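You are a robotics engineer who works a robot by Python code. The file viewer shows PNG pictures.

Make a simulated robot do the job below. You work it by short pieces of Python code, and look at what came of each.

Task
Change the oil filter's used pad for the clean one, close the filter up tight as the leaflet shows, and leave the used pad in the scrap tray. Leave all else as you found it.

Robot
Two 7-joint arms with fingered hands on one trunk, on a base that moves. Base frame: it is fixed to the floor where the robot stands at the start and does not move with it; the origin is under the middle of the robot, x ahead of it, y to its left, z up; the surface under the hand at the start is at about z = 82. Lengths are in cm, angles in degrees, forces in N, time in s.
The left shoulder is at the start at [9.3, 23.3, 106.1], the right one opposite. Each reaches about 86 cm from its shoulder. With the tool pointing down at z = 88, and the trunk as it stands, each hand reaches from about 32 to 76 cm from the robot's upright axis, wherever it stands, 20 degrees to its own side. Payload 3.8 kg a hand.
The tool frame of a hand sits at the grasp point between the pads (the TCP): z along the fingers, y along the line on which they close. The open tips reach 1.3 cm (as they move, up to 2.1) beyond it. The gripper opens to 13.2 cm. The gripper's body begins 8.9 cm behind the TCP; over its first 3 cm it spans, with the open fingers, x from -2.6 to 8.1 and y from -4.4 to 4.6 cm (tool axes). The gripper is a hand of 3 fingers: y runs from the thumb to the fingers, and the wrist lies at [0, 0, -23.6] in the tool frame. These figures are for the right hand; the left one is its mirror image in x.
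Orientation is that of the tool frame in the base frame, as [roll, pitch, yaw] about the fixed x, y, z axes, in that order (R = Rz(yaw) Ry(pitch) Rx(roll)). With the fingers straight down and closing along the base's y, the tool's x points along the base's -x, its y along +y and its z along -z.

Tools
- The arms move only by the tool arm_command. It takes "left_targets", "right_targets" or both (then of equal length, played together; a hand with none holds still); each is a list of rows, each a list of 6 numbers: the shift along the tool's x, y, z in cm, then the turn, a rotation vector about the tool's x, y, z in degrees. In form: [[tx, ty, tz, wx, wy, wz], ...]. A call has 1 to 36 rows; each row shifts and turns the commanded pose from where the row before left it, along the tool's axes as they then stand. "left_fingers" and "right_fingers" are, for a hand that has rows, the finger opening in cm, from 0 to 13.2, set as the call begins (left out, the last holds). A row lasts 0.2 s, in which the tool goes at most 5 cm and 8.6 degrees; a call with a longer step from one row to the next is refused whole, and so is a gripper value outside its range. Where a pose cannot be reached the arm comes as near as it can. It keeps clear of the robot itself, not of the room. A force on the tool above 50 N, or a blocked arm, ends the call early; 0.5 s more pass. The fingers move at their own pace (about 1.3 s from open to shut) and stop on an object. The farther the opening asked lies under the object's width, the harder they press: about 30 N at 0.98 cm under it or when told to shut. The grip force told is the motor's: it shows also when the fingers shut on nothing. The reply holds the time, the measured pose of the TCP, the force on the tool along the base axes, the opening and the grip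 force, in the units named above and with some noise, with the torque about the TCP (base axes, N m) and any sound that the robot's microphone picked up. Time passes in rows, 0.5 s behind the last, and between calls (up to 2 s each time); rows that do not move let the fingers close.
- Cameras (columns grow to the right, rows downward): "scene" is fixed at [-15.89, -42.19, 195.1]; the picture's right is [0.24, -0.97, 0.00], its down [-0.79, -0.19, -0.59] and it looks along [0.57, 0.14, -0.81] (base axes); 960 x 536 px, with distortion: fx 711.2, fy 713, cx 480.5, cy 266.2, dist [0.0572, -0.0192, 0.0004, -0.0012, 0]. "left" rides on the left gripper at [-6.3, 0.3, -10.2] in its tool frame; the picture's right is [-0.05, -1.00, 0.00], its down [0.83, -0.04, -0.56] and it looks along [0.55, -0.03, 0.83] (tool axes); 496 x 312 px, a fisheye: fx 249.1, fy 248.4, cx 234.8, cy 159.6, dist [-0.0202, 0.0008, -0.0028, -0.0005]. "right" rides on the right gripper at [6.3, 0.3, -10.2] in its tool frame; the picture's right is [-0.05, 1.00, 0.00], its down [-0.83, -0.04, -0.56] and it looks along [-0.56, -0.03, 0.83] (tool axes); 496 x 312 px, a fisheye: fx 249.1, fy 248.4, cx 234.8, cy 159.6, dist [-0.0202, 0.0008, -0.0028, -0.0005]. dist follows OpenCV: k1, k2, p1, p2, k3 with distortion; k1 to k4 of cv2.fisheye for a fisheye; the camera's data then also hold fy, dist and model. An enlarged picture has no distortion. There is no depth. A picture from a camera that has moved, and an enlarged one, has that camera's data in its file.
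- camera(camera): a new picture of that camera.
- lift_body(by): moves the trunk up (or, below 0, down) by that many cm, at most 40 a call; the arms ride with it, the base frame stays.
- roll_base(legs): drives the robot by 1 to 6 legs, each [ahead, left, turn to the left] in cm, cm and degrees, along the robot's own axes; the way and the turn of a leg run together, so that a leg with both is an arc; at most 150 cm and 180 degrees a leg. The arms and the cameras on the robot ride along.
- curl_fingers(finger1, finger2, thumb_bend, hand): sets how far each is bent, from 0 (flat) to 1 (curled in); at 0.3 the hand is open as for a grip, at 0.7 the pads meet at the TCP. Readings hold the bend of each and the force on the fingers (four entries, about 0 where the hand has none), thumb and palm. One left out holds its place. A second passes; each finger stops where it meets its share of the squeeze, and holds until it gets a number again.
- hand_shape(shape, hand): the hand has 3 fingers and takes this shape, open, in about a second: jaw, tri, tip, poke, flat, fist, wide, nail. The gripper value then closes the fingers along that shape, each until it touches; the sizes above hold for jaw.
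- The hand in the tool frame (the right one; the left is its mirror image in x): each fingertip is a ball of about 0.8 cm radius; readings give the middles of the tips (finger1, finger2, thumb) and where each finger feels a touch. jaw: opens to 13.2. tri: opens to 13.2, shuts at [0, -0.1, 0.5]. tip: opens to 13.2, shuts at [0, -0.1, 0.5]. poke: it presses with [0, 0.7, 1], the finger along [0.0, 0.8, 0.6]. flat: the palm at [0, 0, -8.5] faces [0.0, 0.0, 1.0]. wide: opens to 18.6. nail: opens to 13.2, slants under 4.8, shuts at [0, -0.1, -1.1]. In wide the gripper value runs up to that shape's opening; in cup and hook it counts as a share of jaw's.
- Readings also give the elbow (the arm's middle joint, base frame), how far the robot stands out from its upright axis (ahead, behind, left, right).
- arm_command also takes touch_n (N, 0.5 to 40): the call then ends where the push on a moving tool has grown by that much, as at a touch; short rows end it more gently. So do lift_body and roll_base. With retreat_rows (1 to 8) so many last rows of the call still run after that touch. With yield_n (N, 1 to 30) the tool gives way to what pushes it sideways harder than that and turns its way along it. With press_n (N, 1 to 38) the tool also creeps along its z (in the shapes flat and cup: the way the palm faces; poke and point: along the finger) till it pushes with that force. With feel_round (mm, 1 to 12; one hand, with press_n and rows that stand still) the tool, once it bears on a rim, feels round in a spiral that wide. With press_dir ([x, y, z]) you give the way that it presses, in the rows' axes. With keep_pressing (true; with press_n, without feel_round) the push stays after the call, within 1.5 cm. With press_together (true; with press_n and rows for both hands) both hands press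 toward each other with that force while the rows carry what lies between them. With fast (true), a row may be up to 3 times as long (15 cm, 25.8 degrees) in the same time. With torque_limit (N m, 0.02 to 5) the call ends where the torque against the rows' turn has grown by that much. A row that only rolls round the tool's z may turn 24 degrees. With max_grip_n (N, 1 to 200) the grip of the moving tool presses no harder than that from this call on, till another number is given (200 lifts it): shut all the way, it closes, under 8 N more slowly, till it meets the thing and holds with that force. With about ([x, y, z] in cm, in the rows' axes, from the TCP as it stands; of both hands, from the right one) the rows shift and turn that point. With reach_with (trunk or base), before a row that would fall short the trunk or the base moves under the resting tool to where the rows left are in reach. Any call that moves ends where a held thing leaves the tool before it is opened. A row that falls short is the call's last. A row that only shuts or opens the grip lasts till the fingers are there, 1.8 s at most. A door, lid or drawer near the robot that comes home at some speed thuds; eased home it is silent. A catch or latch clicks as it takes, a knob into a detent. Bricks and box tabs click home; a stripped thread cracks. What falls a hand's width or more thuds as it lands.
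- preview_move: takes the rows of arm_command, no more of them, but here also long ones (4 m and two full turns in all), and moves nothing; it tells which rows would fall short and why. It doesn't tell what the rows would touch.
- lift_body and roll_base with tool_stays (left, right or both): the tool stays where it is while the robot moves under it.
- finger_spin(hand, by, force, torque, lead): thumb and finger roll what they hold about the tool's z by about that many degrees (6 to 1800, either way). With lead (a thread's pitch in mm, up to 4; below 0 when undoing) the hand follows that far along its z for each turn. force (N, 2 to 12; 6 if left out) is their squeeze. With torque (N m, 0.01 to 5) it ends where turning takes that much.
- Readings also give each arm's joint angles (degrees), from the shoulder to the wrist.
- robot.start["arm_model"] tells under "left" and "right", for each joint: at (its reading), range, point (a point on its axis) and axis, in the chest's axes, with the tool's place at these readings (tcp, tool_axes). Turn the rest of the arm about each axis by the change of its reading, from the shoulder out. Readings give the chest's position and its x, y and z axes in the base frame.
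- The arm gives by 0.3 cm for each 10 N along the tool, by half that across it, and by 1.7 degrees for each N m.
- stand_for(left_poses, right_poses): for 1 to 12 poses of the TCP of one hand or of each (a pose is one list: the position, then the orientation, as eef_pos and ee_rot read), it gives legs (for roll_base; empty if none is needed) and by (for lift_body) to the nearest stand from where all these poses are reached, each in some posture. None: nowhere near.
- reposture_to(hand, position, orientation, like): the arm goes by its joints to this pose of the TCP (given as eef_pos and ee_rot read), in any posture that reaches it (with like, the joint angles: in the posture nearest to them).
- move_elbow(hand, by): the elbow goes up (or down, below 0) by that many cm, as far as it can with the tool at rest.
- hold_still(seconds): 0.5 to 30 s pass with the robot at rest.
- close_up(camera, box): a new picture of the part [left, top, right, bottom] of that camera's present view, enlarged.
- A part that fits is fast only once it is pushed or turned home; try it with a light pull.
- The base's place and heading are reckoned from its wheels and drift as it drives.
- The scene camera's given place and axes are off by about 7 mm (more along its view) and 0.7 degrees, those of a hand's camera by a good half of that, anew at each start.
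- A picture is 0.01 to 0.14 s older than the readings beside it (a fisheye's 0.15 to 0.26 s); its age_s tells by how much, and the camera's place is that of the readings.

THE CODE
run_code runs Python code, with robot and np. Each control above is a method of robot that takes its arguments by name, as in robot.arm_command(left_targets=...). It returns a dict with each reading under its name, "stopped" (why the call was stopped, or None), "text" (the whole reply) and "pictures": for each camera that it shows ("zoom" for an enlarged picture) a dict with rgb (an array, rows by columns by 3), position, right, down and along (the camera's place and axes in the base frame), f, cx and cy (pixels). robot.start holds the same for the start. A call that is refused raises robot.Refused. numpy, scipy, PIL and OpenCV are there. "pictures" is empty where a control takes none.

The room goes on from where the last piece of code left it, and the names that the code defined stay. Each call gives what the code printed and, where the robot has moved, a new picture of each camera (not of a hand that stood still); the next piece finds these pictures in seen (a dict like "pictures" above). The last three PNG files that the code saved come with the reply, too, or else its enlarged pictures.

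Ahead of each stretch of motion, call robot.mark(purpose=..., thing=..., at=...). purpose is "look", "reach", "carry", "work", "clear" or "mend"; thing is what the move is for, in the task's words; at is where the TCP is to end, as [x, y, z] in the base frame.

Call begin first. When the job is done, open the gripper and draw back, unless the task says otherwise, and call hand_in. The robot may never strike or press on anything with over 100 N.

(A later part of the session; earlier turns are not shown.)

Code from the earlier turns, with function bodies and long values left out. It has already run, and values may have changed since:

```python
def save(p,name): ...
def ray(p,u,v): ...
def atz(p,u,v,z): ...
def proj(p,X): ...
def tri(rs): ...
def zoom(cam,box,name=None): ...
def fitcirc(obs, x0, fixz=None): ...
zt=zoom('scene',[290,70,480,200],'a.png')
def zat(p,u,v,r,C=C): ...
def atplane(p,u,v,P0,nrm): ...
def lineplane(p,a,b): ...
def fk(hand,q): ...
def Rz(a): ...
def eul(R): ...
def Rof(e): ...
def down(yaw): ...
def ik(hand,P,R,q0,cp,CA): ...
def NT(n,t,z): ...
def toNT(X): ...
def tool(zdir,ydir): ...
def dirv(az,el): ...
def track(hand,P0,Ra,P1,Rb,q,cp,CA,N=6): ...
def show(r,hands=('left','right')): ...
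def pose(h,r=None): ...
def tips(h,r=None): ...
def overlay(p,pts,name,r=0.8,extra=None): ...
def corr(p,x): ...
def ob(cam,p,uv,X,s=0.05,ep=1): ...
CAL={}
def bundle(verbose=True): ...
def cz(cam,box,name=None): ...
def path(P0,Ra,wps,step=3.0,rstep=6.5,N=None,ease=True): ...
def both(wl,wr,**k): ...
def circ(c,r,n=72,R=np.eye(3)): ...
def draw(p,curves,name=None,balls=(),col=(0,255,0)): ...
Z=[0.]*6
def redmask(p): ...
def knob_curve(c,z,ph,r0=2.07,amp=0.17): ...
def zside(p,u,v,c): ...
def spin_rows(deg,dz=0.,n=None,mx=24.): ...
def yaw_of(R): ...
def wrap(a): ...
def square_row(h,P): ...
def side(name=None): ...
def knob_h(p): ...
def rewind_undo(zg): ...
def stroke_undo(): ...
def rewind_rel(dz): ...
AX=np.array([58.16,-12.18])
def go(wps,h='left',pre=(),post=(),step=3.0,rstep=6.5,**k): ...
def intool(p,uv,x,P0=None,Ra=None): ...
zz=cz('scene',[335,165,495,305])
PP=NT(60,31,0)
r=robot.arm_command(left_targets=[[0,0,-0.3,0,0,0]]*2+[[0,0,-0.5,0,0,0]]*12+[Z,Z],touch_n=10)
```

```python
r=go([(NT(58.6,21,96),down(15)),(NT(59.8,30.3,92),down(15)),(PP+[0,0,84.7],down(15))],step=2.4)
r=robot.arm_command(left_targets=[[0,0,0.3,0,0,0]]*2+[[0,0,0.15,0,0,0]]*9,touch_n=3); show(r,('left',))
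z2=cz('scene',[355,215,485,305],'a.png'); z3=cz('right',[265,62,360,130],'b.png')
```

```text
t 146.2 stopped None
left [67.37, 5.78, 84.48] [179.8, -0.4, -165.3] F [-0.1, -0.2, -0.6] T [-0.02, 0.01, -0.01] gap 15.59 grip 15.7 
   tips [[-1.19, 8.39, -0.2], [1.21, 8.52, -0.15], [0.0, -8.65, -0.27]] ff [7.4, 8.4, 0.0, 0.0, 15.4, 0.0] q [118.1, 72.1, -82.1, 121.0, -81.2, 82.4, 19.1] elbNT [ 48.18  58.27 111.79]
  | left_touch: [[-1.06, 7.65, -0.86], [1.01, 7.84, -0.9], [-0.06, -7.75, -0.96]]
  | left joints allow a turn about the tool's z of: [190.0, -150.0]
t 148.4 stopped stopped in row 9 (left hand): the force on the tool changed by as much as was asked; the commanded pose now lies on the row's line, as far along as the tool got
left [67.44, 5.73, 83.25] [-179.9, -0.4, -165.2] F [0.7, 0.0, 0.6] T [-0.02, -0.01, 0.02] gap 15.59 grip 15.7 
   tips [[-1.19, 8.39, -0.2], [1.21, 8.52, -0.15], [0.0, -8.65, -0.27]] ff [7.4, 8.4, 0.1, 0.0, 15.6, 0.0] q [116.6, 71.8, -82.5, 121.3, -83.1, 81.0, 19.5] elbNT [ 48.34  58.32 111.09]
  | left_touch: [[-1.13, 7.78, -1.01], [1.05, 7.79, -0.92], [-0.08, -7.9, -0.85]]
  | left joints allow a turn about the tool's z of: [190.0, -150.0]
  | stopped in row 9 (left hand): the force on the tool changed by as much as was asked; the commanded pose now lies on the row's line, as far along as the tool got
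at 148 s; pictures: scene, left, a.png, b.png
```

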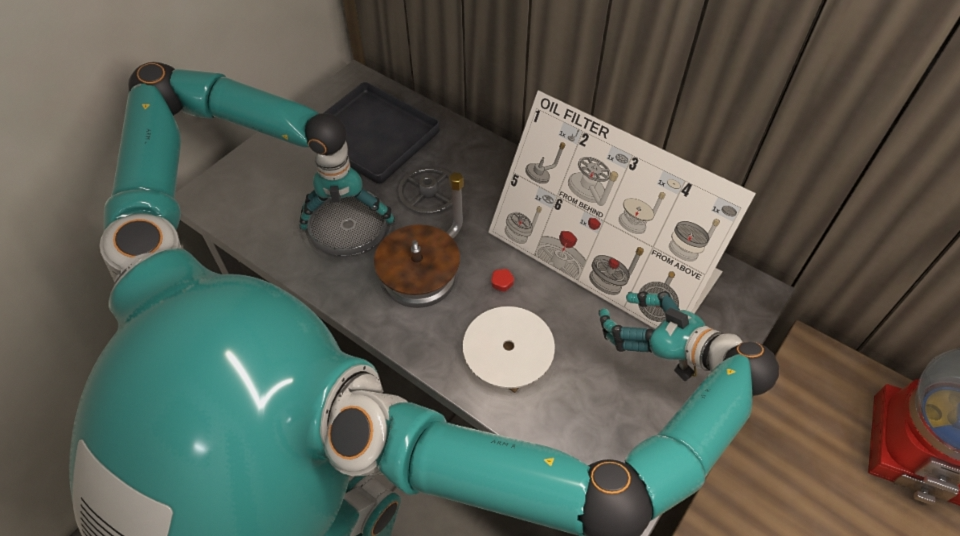

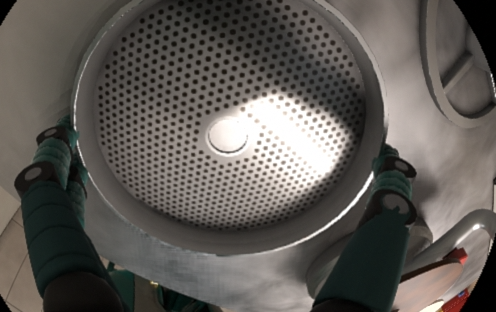

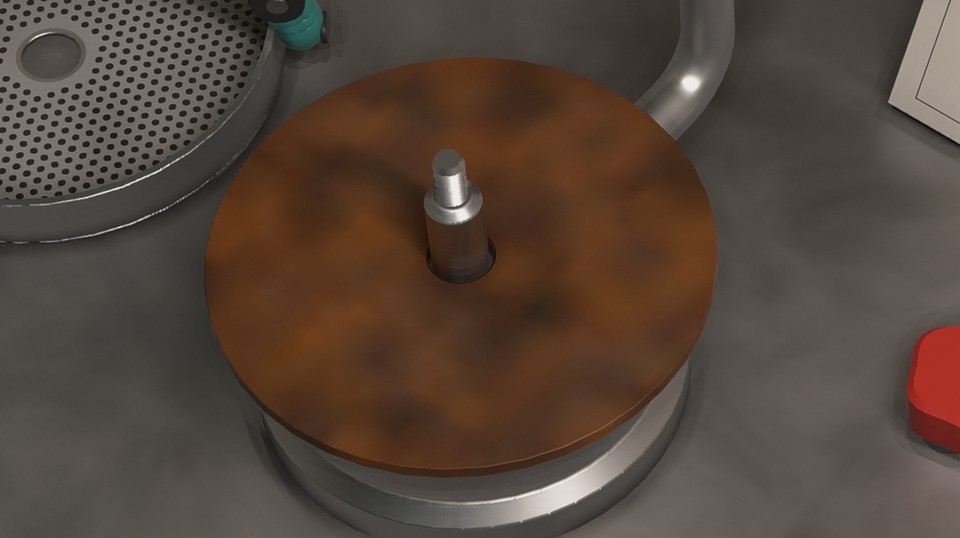

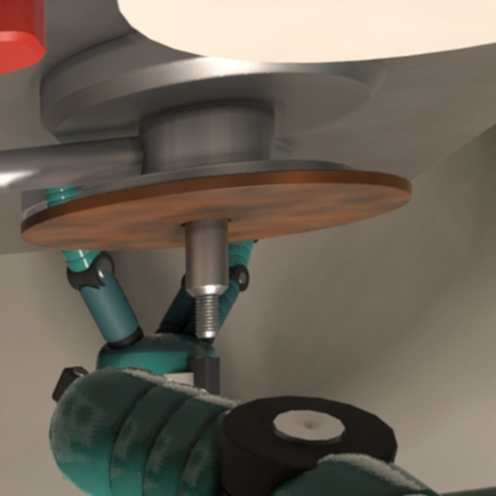

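```python
PAN=pose('left'); P0,Ra=PAN
pts=[(205,272),(225,195),(300,107),(390,67),(470,57),(560,69),(650,116),(705,190),(717,245),(690,340),(600,432),(460,468),(330,443),(240,368)]
c,_=fitcirc([(z2,pts)],[58,-12,88.2,8],88.2); print(c,_)
robot.mark(purpose='reach',thing='used pad',at=[*AX,87.65])
r=go([(P0+[0,0,5],down(15)),(NT(59.4,24,92),down(15)),([58.2,-11.6,91.8],down(15)),([58.16,-12.2,87.65],down(15))],pre=[Z],step=2.5,left_fingers=17.6)
cv=[circ([*AX,93.1],0.47),circ([*c[:2],88.2],c[3])]
z2=cz('scene',[345,205,485,305]); draw(z2,cv,'a.png',tips('left')); z3=cz('right',[265,62,360,130],'b.png')
```

```text
[ 58.26 -12.14  88.2    7.98] 0.11887580895396344
t 152.5 stopped None
left [58.1, -12.29, 87.65] [-179.9, 0.2, -164.9] F [-0.7, -0.6, 0.7] T [-0.01, 0.01, 0.01] gap 17.66 grip 0.0 
   tips [[-1.19, 9.49, -0.84], [1.2, 9.66, -0.86], [-0.03, -9.71, -1.1]] ff [0.0, 0.0, 0.0, 0.1, 0.0, 0.0] q [129.4, 38.7, -81.1, 105.4, -77.4, 84.5, 39.3] elbNT [ 56.35  40.53 113.39]
  | left joints allow a turn about the tool's z of: [210.0, -160.0]
at 153 s; pictures: scene, left, a.png, b.png
```

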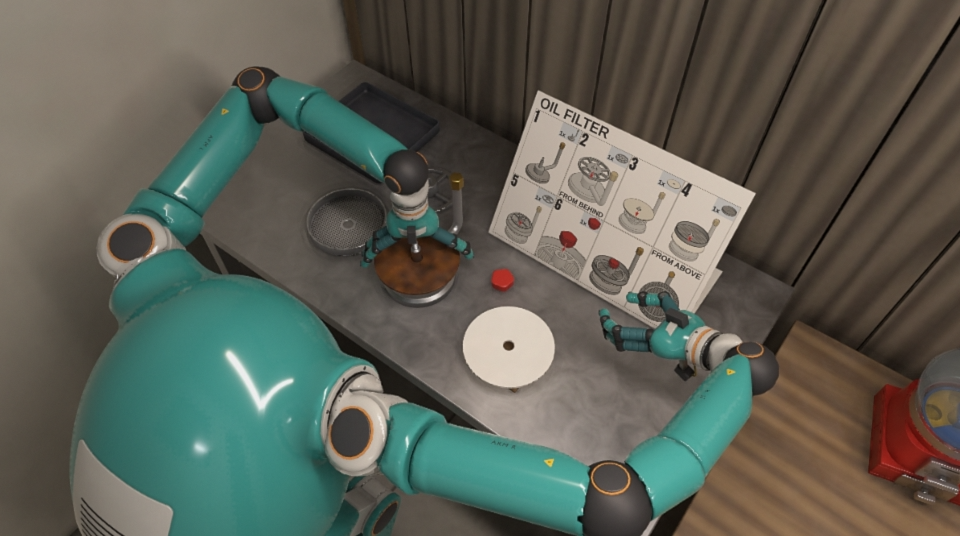

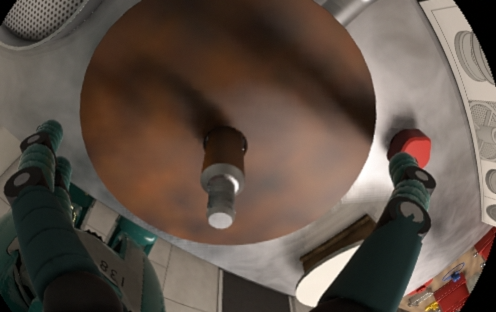

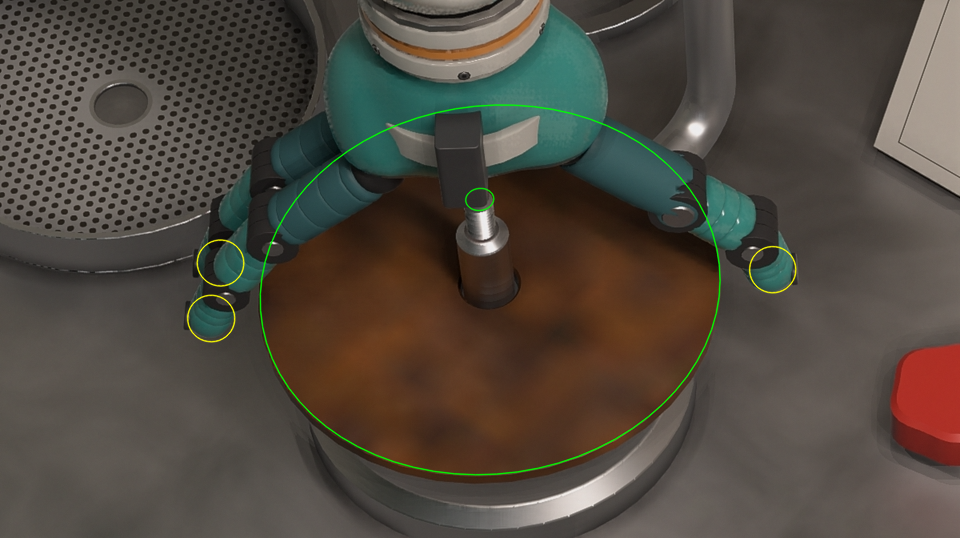

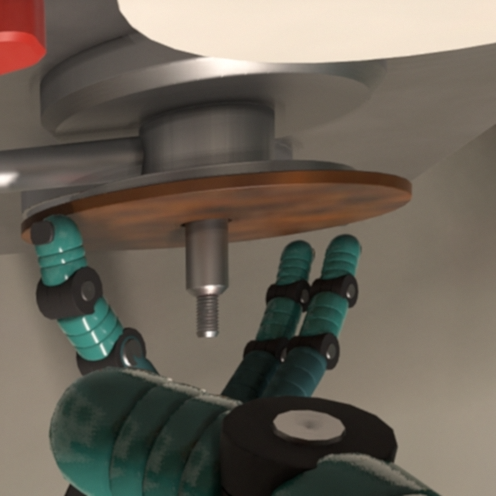

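```python
r=robot.arm_command(left_targets=[Z],left_fingers=12,max_grip_n=10); show(r,('left',))
z2=cz('scene',[345,205,485,305],'a.png'); z3=cz('right',[265,62,360,130],'b.png')
```

```text
t 153.7 stopped None
left [58.11, -12.23, 87.7] [-179.9, 0.2, -164.7] F [-0.2, 1.0, 1.6] T [0.03, 0.0, 0.02] gap 15.27 grip 10.0 
   tips [[-1.28, 8.51, -0.16], [1.26, 8.36, -0.05], [-0.01, -8.47, -0.19]] ff [5.8, 4.2, 0.0, 0.0, 9.2, 0.0] q [129.5, 38.7, -81.1, 105.3, -77.3, 84.6, 39.3] elbNT [ 56.17  40.68 113.37]
  | left_mean force: [-0.19, 0.03, 1.29]
  | left_touch: [[-1.11, 7.77, -0.44], [1.11, 7.62, -0.52], [0.12, -7.8, -0.5]]
  | right_mean force: [0.2, 0.11, -0.01]
  | left joints allow a turn about the tool's z of: [210.0, -160.0]
at 154 s; pictures: scene, left, a.png, b.png
```

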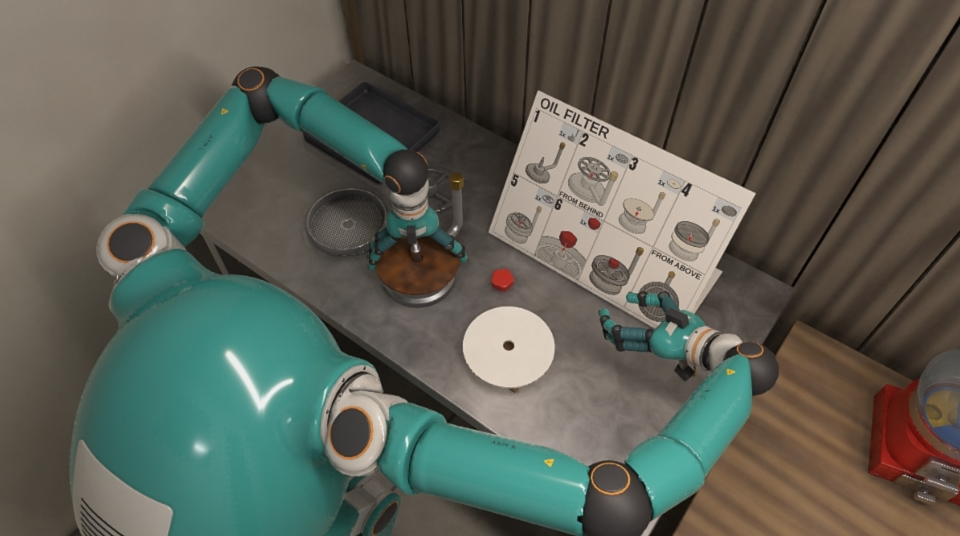

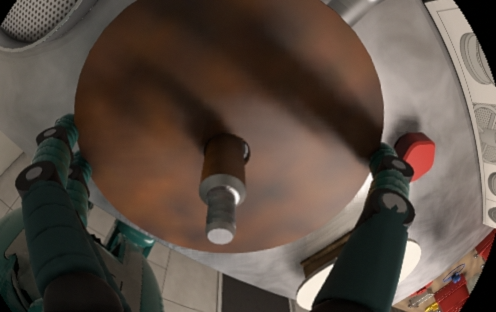

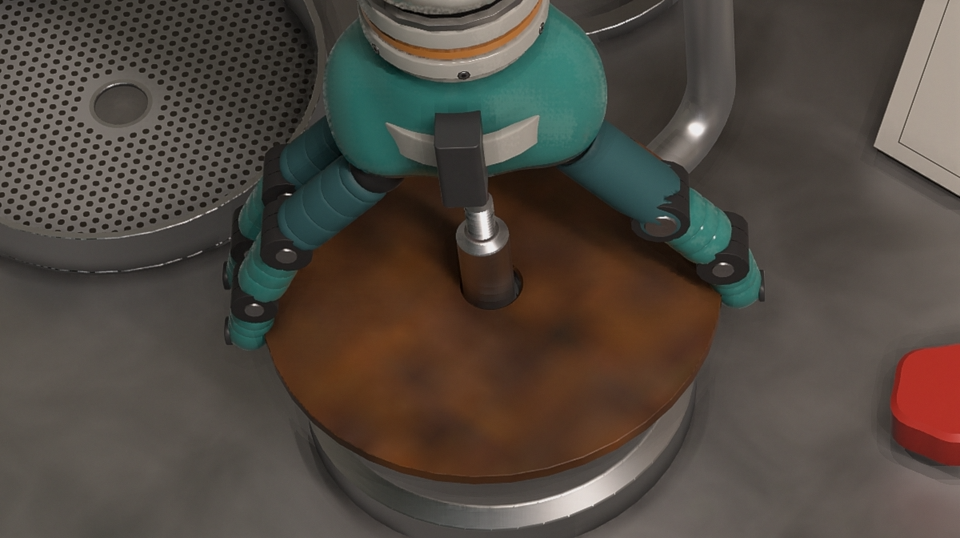

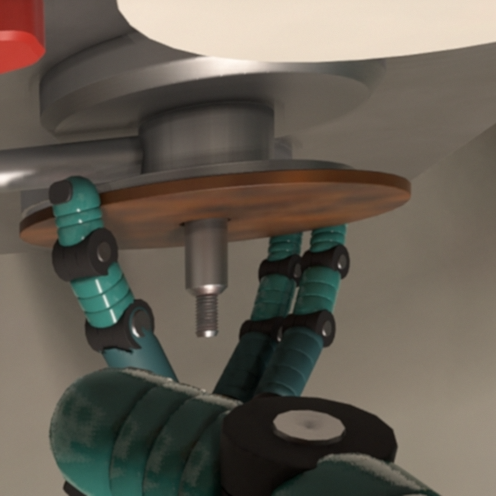

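```python
ztc=corr(zt,CAL['scene'])
T4=np.array([atz(ztc,*uv,84.1) for uv in [(398,49),(702,212),(452,436),(138,247)]]); print([toNT(x) for x in T4]); TR=T4.mean(0); print(TR,toNT(TR))
UGRIP=pose('left'); uref=cz('left',[150,80,300,230])
robot.mark(purpose='carry',thing='used pad',at=[TR[0],TR[1],83.0])
r=robot.arm_command(left_targets=[[0,0.05,-0.25,0,0,0]]*2+[[0,0,-0.5,0,0,0]]*13+[Z,Z],touch_n=6); show(r,('left',))
z3=cz('right',[255,60,365,140],'a.png'); z2=cz('scene',[345,195,485,305],'b.png')
```

```text
[array([93.67, 55.35, 84.1 ]), array([93.16, 33.07, 84.1 ]), array([72.7 , 33.34, 84.1 ]), array([73.37, 56.07, 84.1 ])]
[93.9   9.22 84.1 ] [83.23 44.46 84.1 ]
t 157.4 stopped None
left [58.04, -12.11, 94.55] [-179.9, 0.2, -164.7] F [0.0, 0.7, -0.9] T [-0.03, -0.03, -0.02] gap 15.16 grip 10.5 
   tips [[-1.28, 8.51, -0.16], [1.26, 8.36, -0.05], [-0.01, -8.47, -0.19]] ff [5.8, 3.8, 0.0, 0.0, 9.7, 0.0] q [134.8, 40.2, -77.0, 102.3, -70.5, 90.1, 37.2] elbNT [ 55.07  40.88 117.39]
  | left_mean force: [0.29, -0.04, -0.7]
  | left_touch: [[-1.19, 7.82, -0.38], [1.15, 7.56, -0.53], [0.12, -7.76, -0.39]]
  | right_mean force: [0.76, 0.03, -0.07]
  | left joints allow a turn about the tool's z of: [210.0, -150.0]
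at 157 s; pictures: scene, left, a.png, b.png
```

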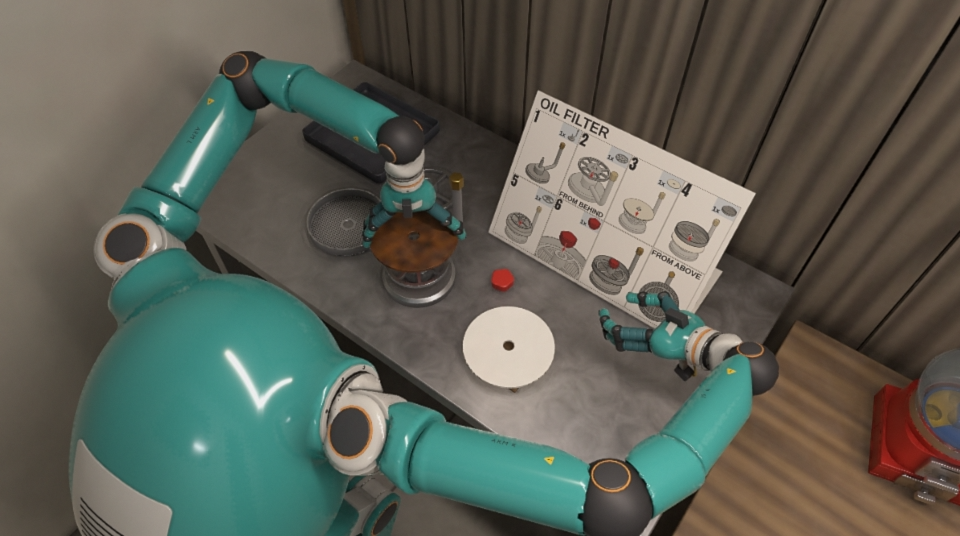

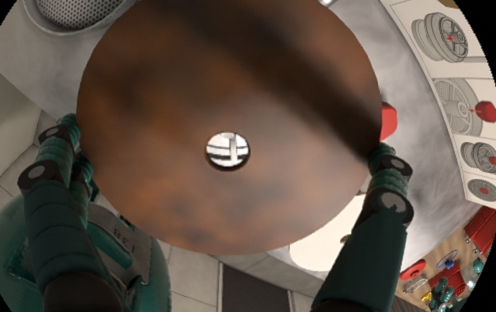

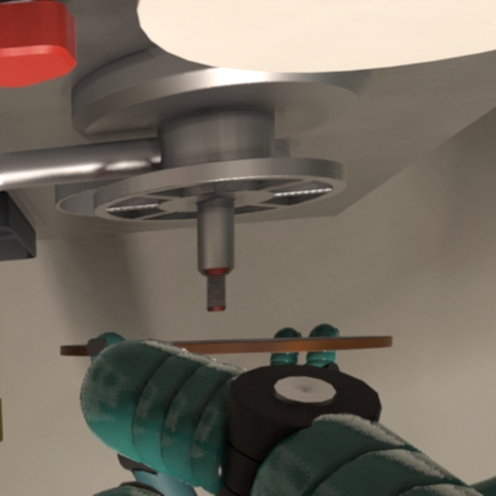

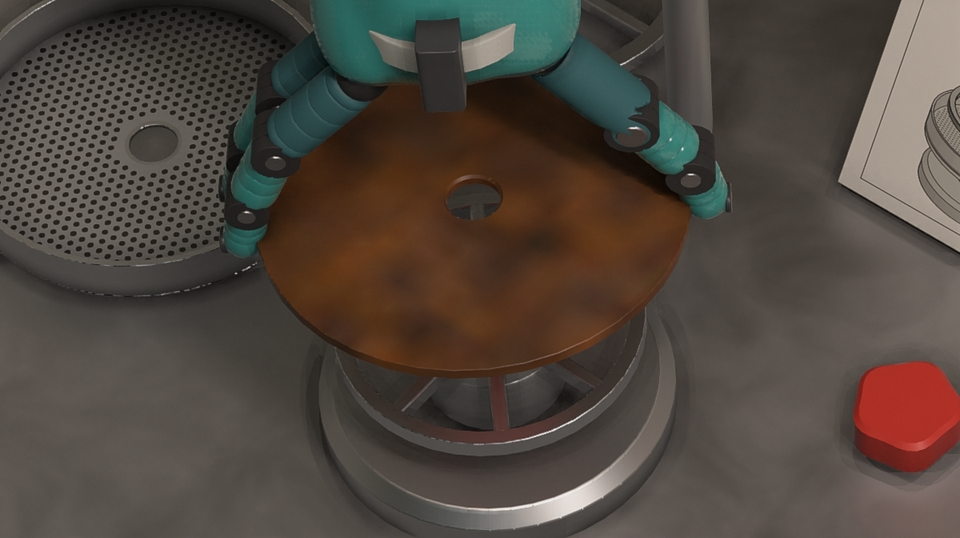

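```python
wps=[(NT(60.5,23,94.5),down(15)),(NT(78,41,92),down(19)),(NT(82.9,44.5,86.2),down(20))]
rows=path(*pose('left'),wps,step=2.6); t=robot.preview_move(left_targets=rows)['text']; print(t)
if t.startswith('every'):
    r=robot.arm_command(left_targets=rows); show(r,('left',))
    z2=cz('scene',[290,70,480,200],'a.png')
```

```text
every row is in reach
left fingertips at the last pose, as now bent (base frame): [[91.9, 17.6, 86.4], [89.7, 16.6, 86.4], [96.5, 1.2, 86.5]]
t 161.8 stopped None
left [93.77, 9.29, 86.42] [179.6, -0.2, -160.3] F [-0.6, -0.2, -0.4] T [-0.01, 0.02, 0.0] gap 15.16 grip 10.4 
   tips [[-1.28, 8.51, -0.16], [1.2, 8.23, 0.01], [-0.01, -8.47, -0.19]] ff [5.8, 3.6, 0.0, 0.0, 9.3, 0.0] q [117.1, 54.7, -80.9, 49.0, -81.9, 91.4, -30.2] elbNT [ 53.82  50.59 109.02]
  | left_touch: [[-1.21, 7.84, -0.44], [1.15, 7.65, -0.45], [0.11, -7.75, -0.4]]
  | left joints allow a turn about the tool's z of: [140.0, -200.0]
at 162 s; pictures: scene, left, a.png
```

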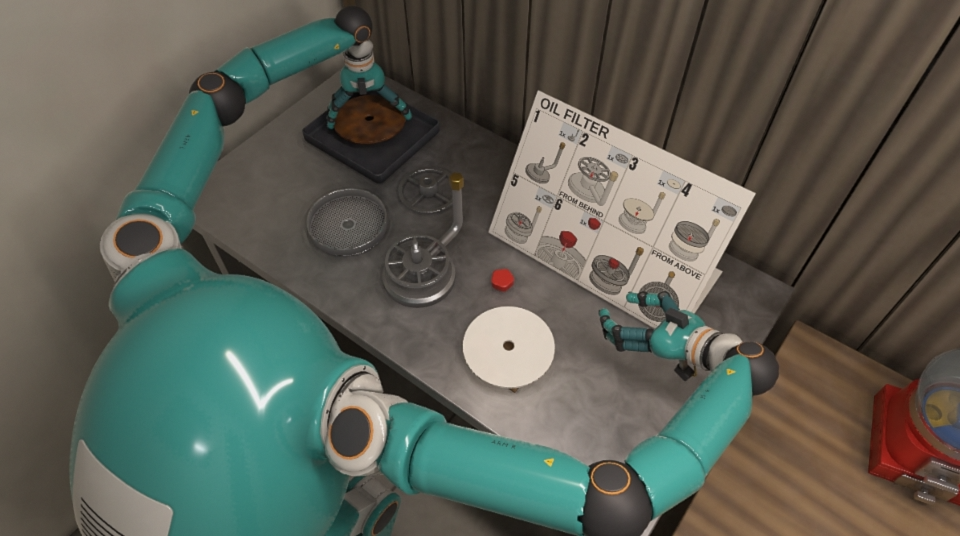

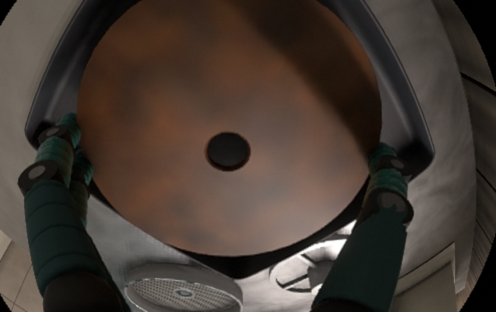

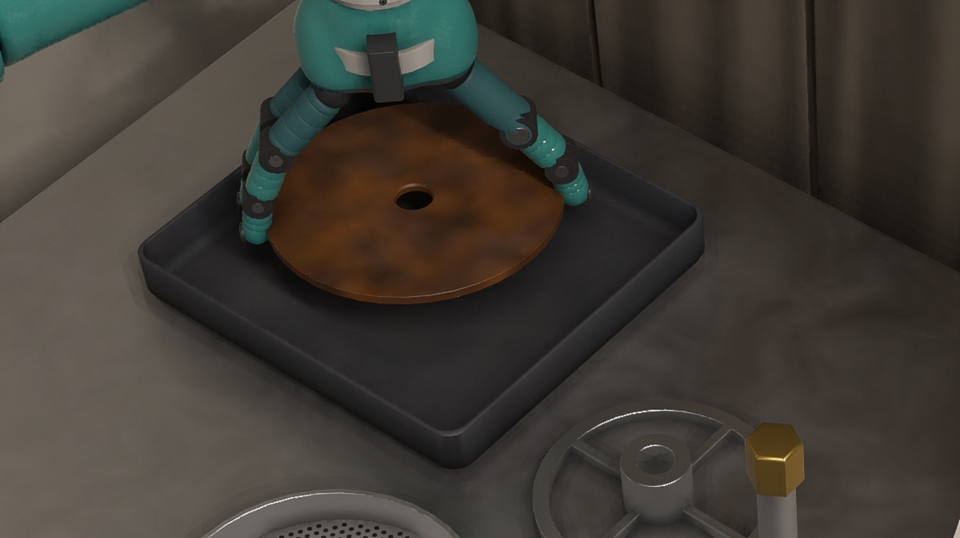

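```python
r=robot.arm_command(left_targets=[[0,0,0.5,0,0,0]]*5+[[0,0,0.15,0,0,0]]*12,touch_n=2.5); show(r,('left',))
zc1=cz('scene',[450,298,570,398],'a.png'); zc2=cz('right',[275,0,440,75],'b.png'); zg=cz('scene',[375,228,465,308],'c.png')
```

```text
t 164.8 stopped stopped in row 13 (left hand): the force on the tool changed by as much as was asked; the commanded pose now lies on the row's line, as far along as the tool got
left [93.7, 9.13, 83.04] [179.5, -0.1, -160.3] F [0.0, -0.4, 0.7] T [0.02, 0.0, 0.02] gap 15.35 grip 10.0 
   tips [[-1.25, 8.41, -0.1], [1.23, 8.25, -0.13], [0.03, -8.57, -0.21]] ff [6.1, 4.1, 0.0, 0.0, 9.7, 0.1] q [114.0, 54.2, -81.0, 50.0, -82.6, 88.1, -29.5] elbNT [ 54.12  50.81 107.57]
  | left_touch: [[-1.16, 7.84, -0.38], [1.14, 7.7, -0.31], [0.07, -7.88, -0.5]]
  | left joints allow a turn about the tool's z of: [140.0, -200.0]
  | stopped in row 13 (left hand): the force on the tool changed by as much as was asked; the commanded pose now lies on the row's line, as far along as the tool got
at 165 s; pictures: scene, left, a.png, b.png, c.png
```

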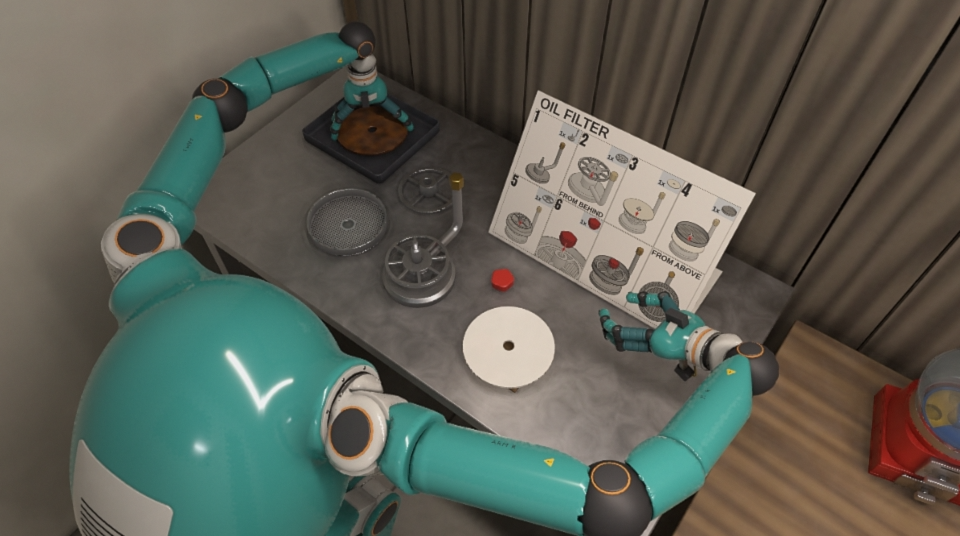

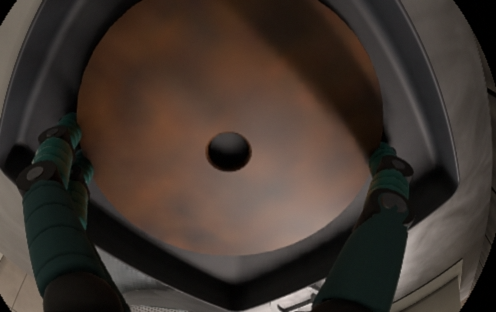

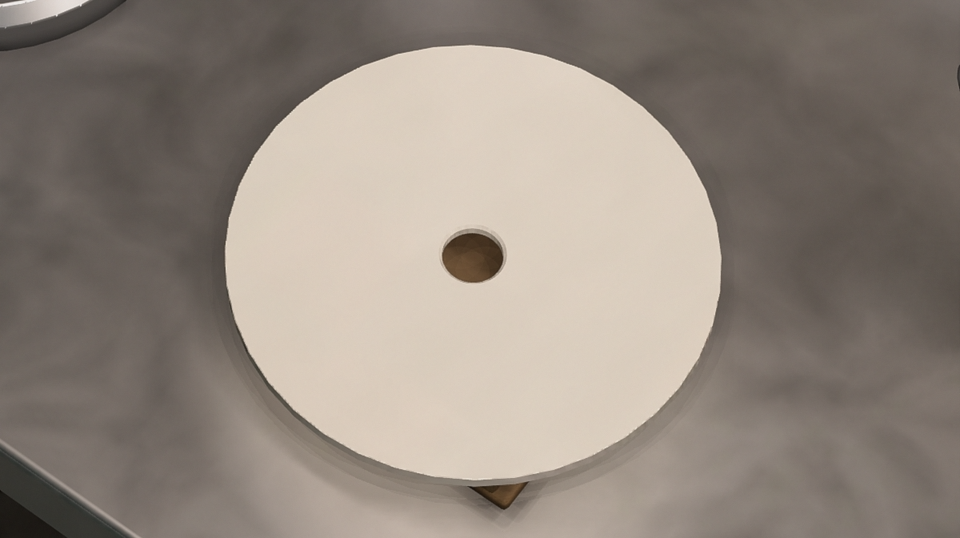

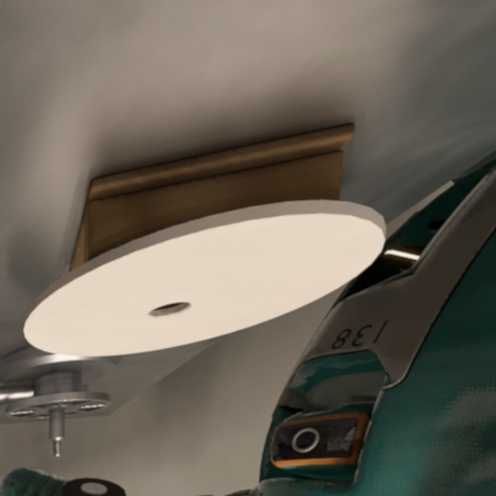

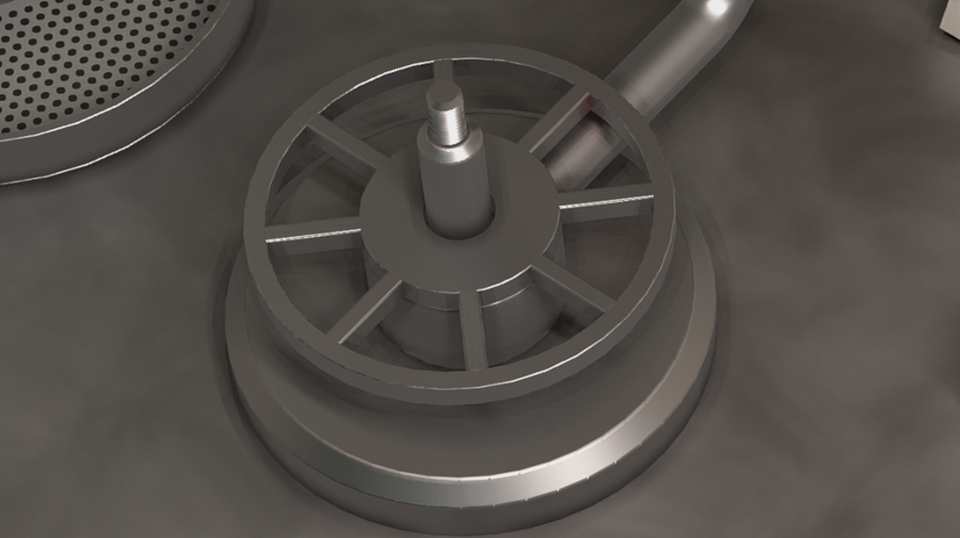

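```python
print(tri([ray(zc1,473.5,254.5),ray(zc2,170,309)]))
pts=[(225,255),(240,183),(310,93),(400,52),(470,45),(560,59),(650,111),(706,190),(721,262),(700,355),(620,440),(540,472),(470,479),(380,463),(300,415),(245,335)]
for z in (86.0,86.2,86.4): print(fitcirc([(zc1,pts)],[45,-32,z,8],z))
print('stud',atz(zg,443,94,93.1))
CP=np.array([45.05,-32.6])
P0,Ra=pose('left')
wps=[(P0+[0,0,5],down(20)),(NT(70,33,95),down(17)),(NT(57.5,18,97),down(15)),(NT(54.3,-6,96.5),down(15)),([*CP,90.5],down(15))]
rows=path(P0,Ra,wps,step=3.4); t=robot.preview_move(left_targets=rows)['text']; print(len(rows),t)
if t.startswith('every'):
    robot.mark(purpose='clear',thing='used pad',at=list(P0))
    r=robot.arm_command(left_targets=[Z],left_fingers=17.6); show(r,('left',))
    robot.mark(purpose='reach',thing='clean pad',at=[*CP,85.7])
    r=robot.arm_command(left_targets=rows); show(r,('left',))
    zc3=cz('left',[90,0,370,230],'a.png'); zc4=cz('scene',[440,270,580,400]); draw(zc4,[],'b.png',tips('left')); zc5=cz('right',[275,0,440,75]); draw(zc5,[],'c.png',tips('left'))
```

```text
(array([ 44.93, -32.57,  86.41]), [0.012139047887182109, 0.012139047887189896])
(array([ 45.19, -32.52,  86.  ,   8.04]), np.float64(0.10185633902780022))
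(array([ 45.08, -32.53,  86.2 ,   8.03]), np.float64(0.10166993098475174))
(array([ 44.96, -32.55,  86.4 ,   8.02]), np.float64(0.10148352296255059))
stud [ 58.14 -12.1   93.1 ]
25 every row is in reach
left fingertips at the last pose, as now bent (base frame): [[44.0, -24.1, 90.6], [41.8, -24.9, 90.6], [47.3, -40.8, 90.8]]
t 166.1 stopped None
left [93.7, 9.13, 83.01] [179.6, -0.1, -160.3] F [0.3, -0.2, 1.0] T [0.0, 0.01, -0.02] gap 17.39 grip 0.1 
   tips [[-1.18, 9.63, -0.8], [1.19, 9.61, -0.88], [-0.04, -9.72, -1.14]] ff [0.0, 0.1, 0.0, 0.0, 0.1, 0.0] q [114.0, 54.2, -81.0, 50.1, -82.6, 88.0, -29.4] elbNT [ 54.12  50.81 107.57]
  | left_mean force: [-0.18, 0.15, 0.36]
  | right_mean force: [0.31, -0.04, 0.26]
  | left joints allow a turn about the tool's z of: [140.0, -200.0]
t 171.5 stopped None
left [44.98, -32.44, 90.4] [-179.6, -0.1, -164.7] F [0.4, 0.0, 0.3] T [-0.01, -0.03, 0.01] gap 17.36 grip 0.1 
   tips [[-1.24, 9.55, -0.81], [1.19, 9.61, -0.88], [-0.04, -9.72, -1.14]] ff [0.0, 0.0, 0.0, 0.1, 0.0, 0.0] q [142.6, -3.9, -78.7, 55.7, -71.9, 88.7, 34.8] elbNT [ 49.52  16.91 113.84]
  | left joints allow a turn about the tool's z of: [200.0, -140.0]
at 172 s; pictures: scene, left, a.png, b.png, c.png
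```

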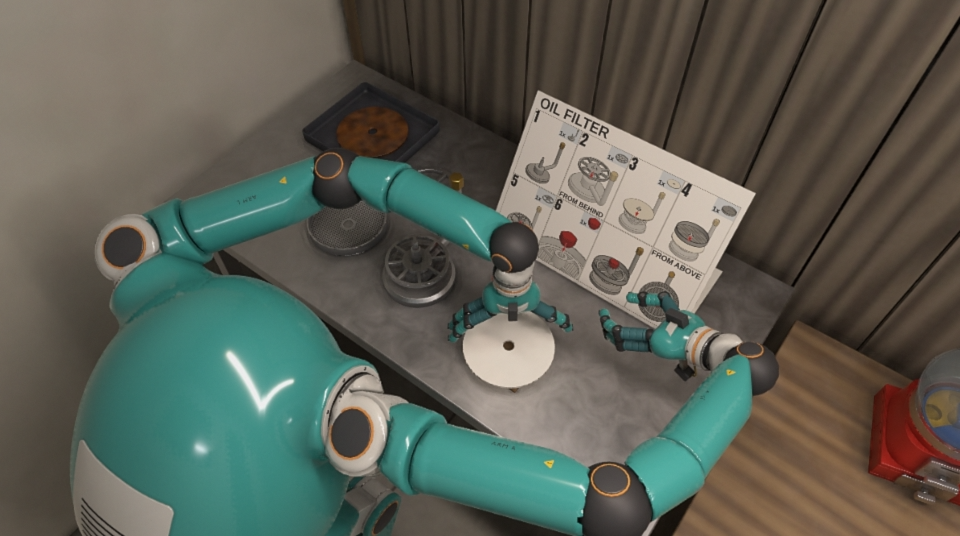

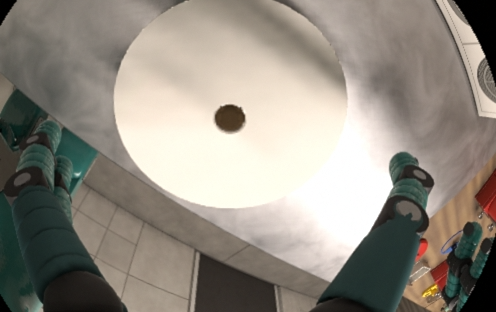

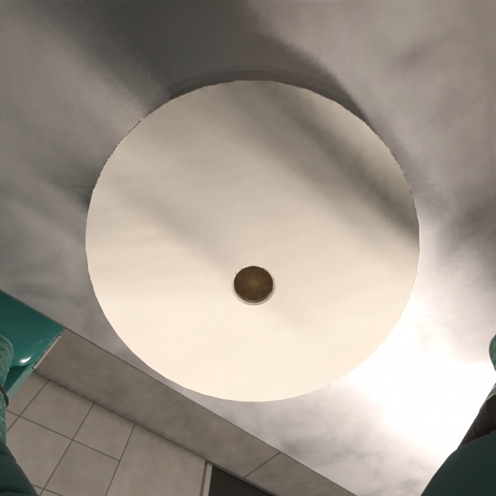

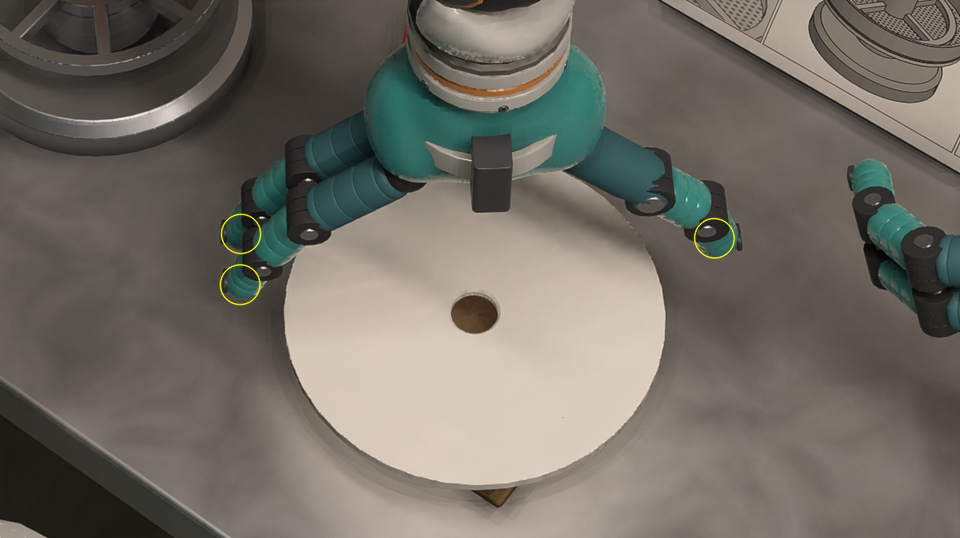

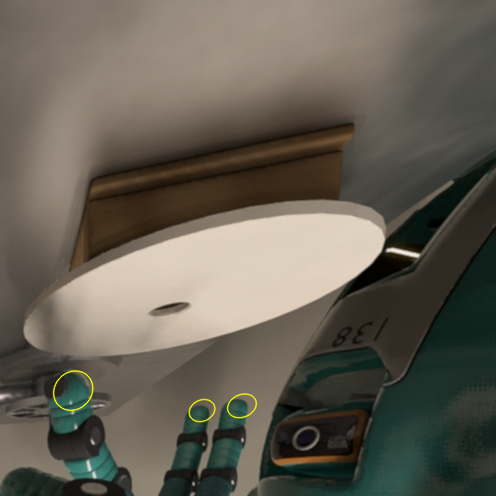

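```python
X,e=tri([ray(zc1,473.5,254.5),ray(zc2,170,309),ray(zc3,253.5,285.5)]); print(X,e)
print(tri([ray(zc1,473.5,254.5),ray(zc3,253.5,285.5)]))
pts=[(250,80),(85,243),(420,243),(253,402),(130,132),(373,130),(135,355),(370,356)]
for z in (86.1,86.3): print(fitcirc([(zc3,pts)],[45,-32,z,8],z))
zt_=86.3
r=go([([44.95,-32.52,zt_-0.6],down(15))],step=1.8)
r=robot.arm_command(left_targets=[Z],left_fingers=12,max_grip_n=10); show(r,('left',))
cref=cz('left',[150,80,300,230],'a.png'); save(uref,'b.png'); zc5=cz('right',[275,0,440,75],'c.png')
```

```text
[ 44.93 -32.65  86.43] [0.08443055233907537, 0.006460180503009714, 0.08513946111844164]
(array([ 44.93, -32.65,  86.42]), [0.0845297205883421, 0.08452972058834086])
(array([ 44.78, -32.79,  86.1 ,   8.  ]), np.float64(0.028365148327515577))
(array([ 44.86, -32.77,  86.3 ,   7.89]), np.float64(0.027977093576906142))
t 173.0 stopped None
left [45.05, -32.52, 85.83] [179.9, -0.2, -165.2] F [-0.4, 0.6, -0.9] T [0.03, -0.01, 0.0] gap 17.36 grip 0.1 
   tips [[-1.24, 9.55, -0.81], [1.19, 9.61, -0.88], [-0.04, -9.72, -1.14]] ff [0.0, 0.1, 0.0, 0.1, 0.1, 0.0] q [138.4, -5.3, -81.8, 56.8, -74.2, 85.1, 35.1] elbNT [ 50.11  16.66 111.06]
  | left joints allow a turn about the tool's z of: [200.0, -140.0]
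t 174.2 stopped None
left [45.11, -32.55, 85.97] [179.9, -0.1, -165.2] F [-0.3, -0.6, 2.5] T [0.02, -0.04, -0.01] gap 15.59 grip 10.1 
   tips [[-1.23, 8.6, -0.16], [1.22, 8.42, -0.11], [0.02, -8.47, -0.17]] ff [5.0, 4.6, 0.1, 0.1, 9.8, 0.0] q [138.5, -5.3, -81.7, 56.6, -74.2, 85.2, 35.0] elbNT [ 50.11  16.66 111.06]
  | left_mean force: [0.05, 0.01, 1.2]
  | left_touch: [[-1.01, 7.98, -0.6], [1.07, 7.68, -0.56], [0.07, -7.71, -0.58]]
  | right_mean force: [-0.05, 0.01, -0.06]
  | left joints allow a turn about the tool's z of: [200.0, -140.0]
at 174 s; pictures: scene, left, a.png, b.png, c.png
```

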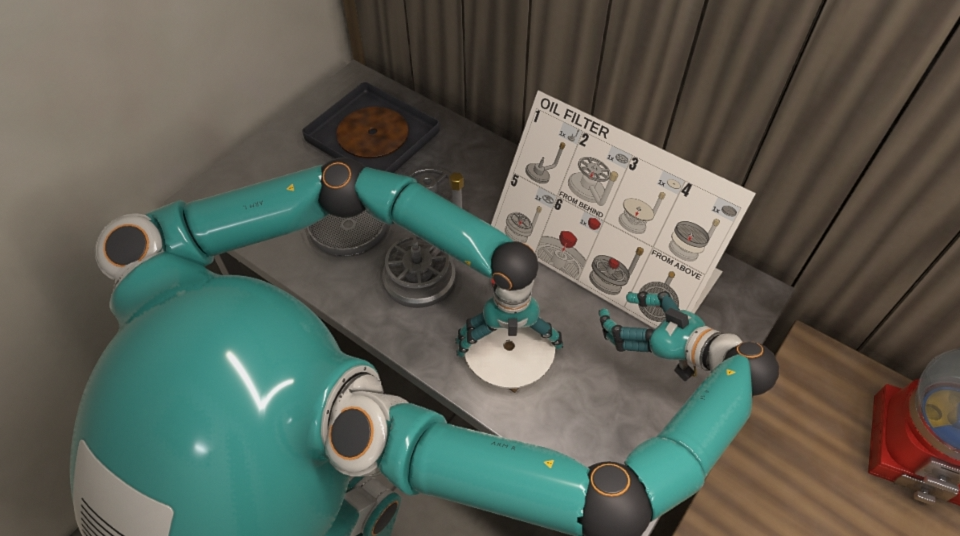

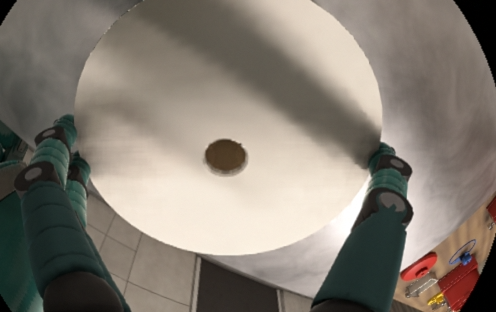

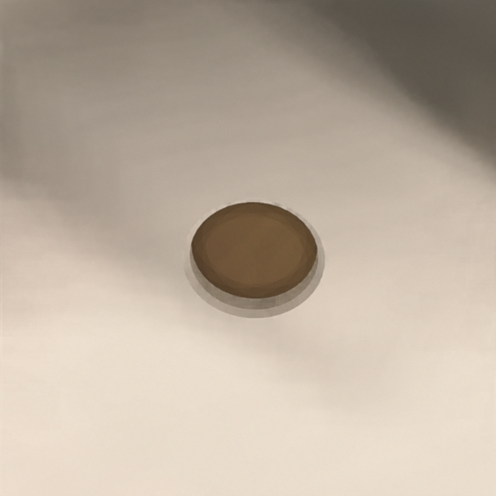

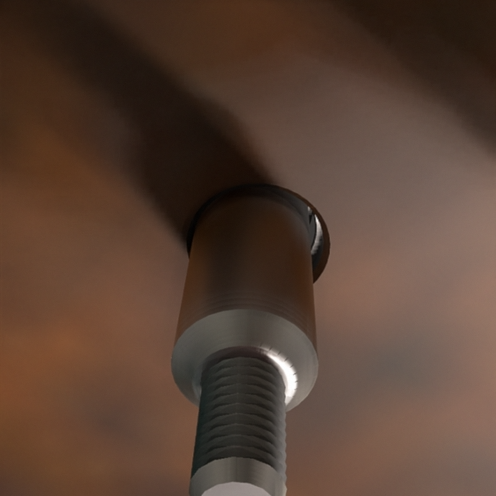

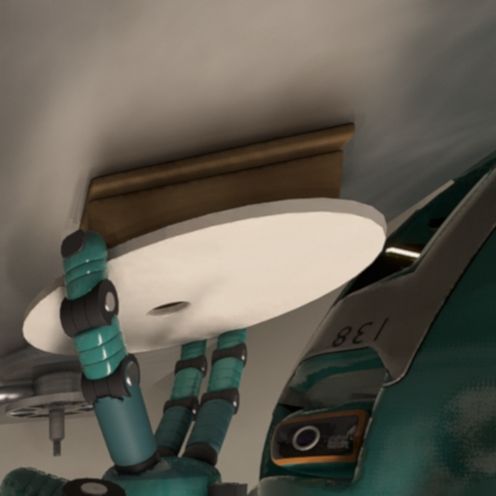

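```python
def tool_pt(p,uv,ztool,Pr):
    P0,Ra=Pr; return Ra.T@(atplane(p,*uv,P0+Ra[:,2]*ztool,Ra[:,2])-P0)
hc=tool_pt(cref,(254,258),-0.58,pose('left')); hu=tool_pt(uref,(258,240),-0.5,UGRIP)
print(hc,hu,UGRIP[0]+UGRIP[1]@hu)
ST=np.array([58.15,-12.16])
Pt=np.r_[ST,94.7]-down(15)@np.r_[hc[:2],0]; print(Pt)
P0,Ra=pose('left')
robot.mark(purpose='carry',thing='clean pad',at=[Pt[0],Pt[1],87.65])
r=go([(P0+[0,0,3.5],down(15)),(NT(55,-7,94.8),down(15)),(Pt+[0,0,0.7],down(15)),(Pt,down(15))],step=2.2)
z1=cz('left',[150,60,300,210],'a.png'); z2=cz('scene',[375,205,455,275],'b.png'); z3=cz('right',[265,75,360,140],'c.png')
```

```text
[ 0.1  -0.11 -0.58] [-0.17 -0.07 -0.5 ] [ 58.29 -12.25  88.2 ]
[ 58.22 -12.03  94.7 ]
t 177.8 stopped None
left [58.09, -12.09, 94.6] [179.9, 0.3, -165.2] F [-1.1, -0.1, -0.1] T [0.01, -0.02, -0.03] gap 15.51 grip 9.8 
   tips [[-1.23, 8.6, -0.16], [1.22, 8.42, -0.11], [0.06, -8.37, -0.16]] ff [5.1, 4.8, 0.0, 0.0, 10.0, 0.1] q [134.3, 40.1, -76.0, 102.1, -71.0, 91.1, 36.7] elbNT [ 55.29  40.62 116.87]
  | left_touch: [[-0.93, 7.88, -0.59], [1.09, 7.7, -0.54], [0.09, -7.69, -0.65]]
  | left joints allow a turn about the tool's z of: [210.0, -150.0]
at 178 s; pictures: scene, left, a.png, b.png, c.png
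```

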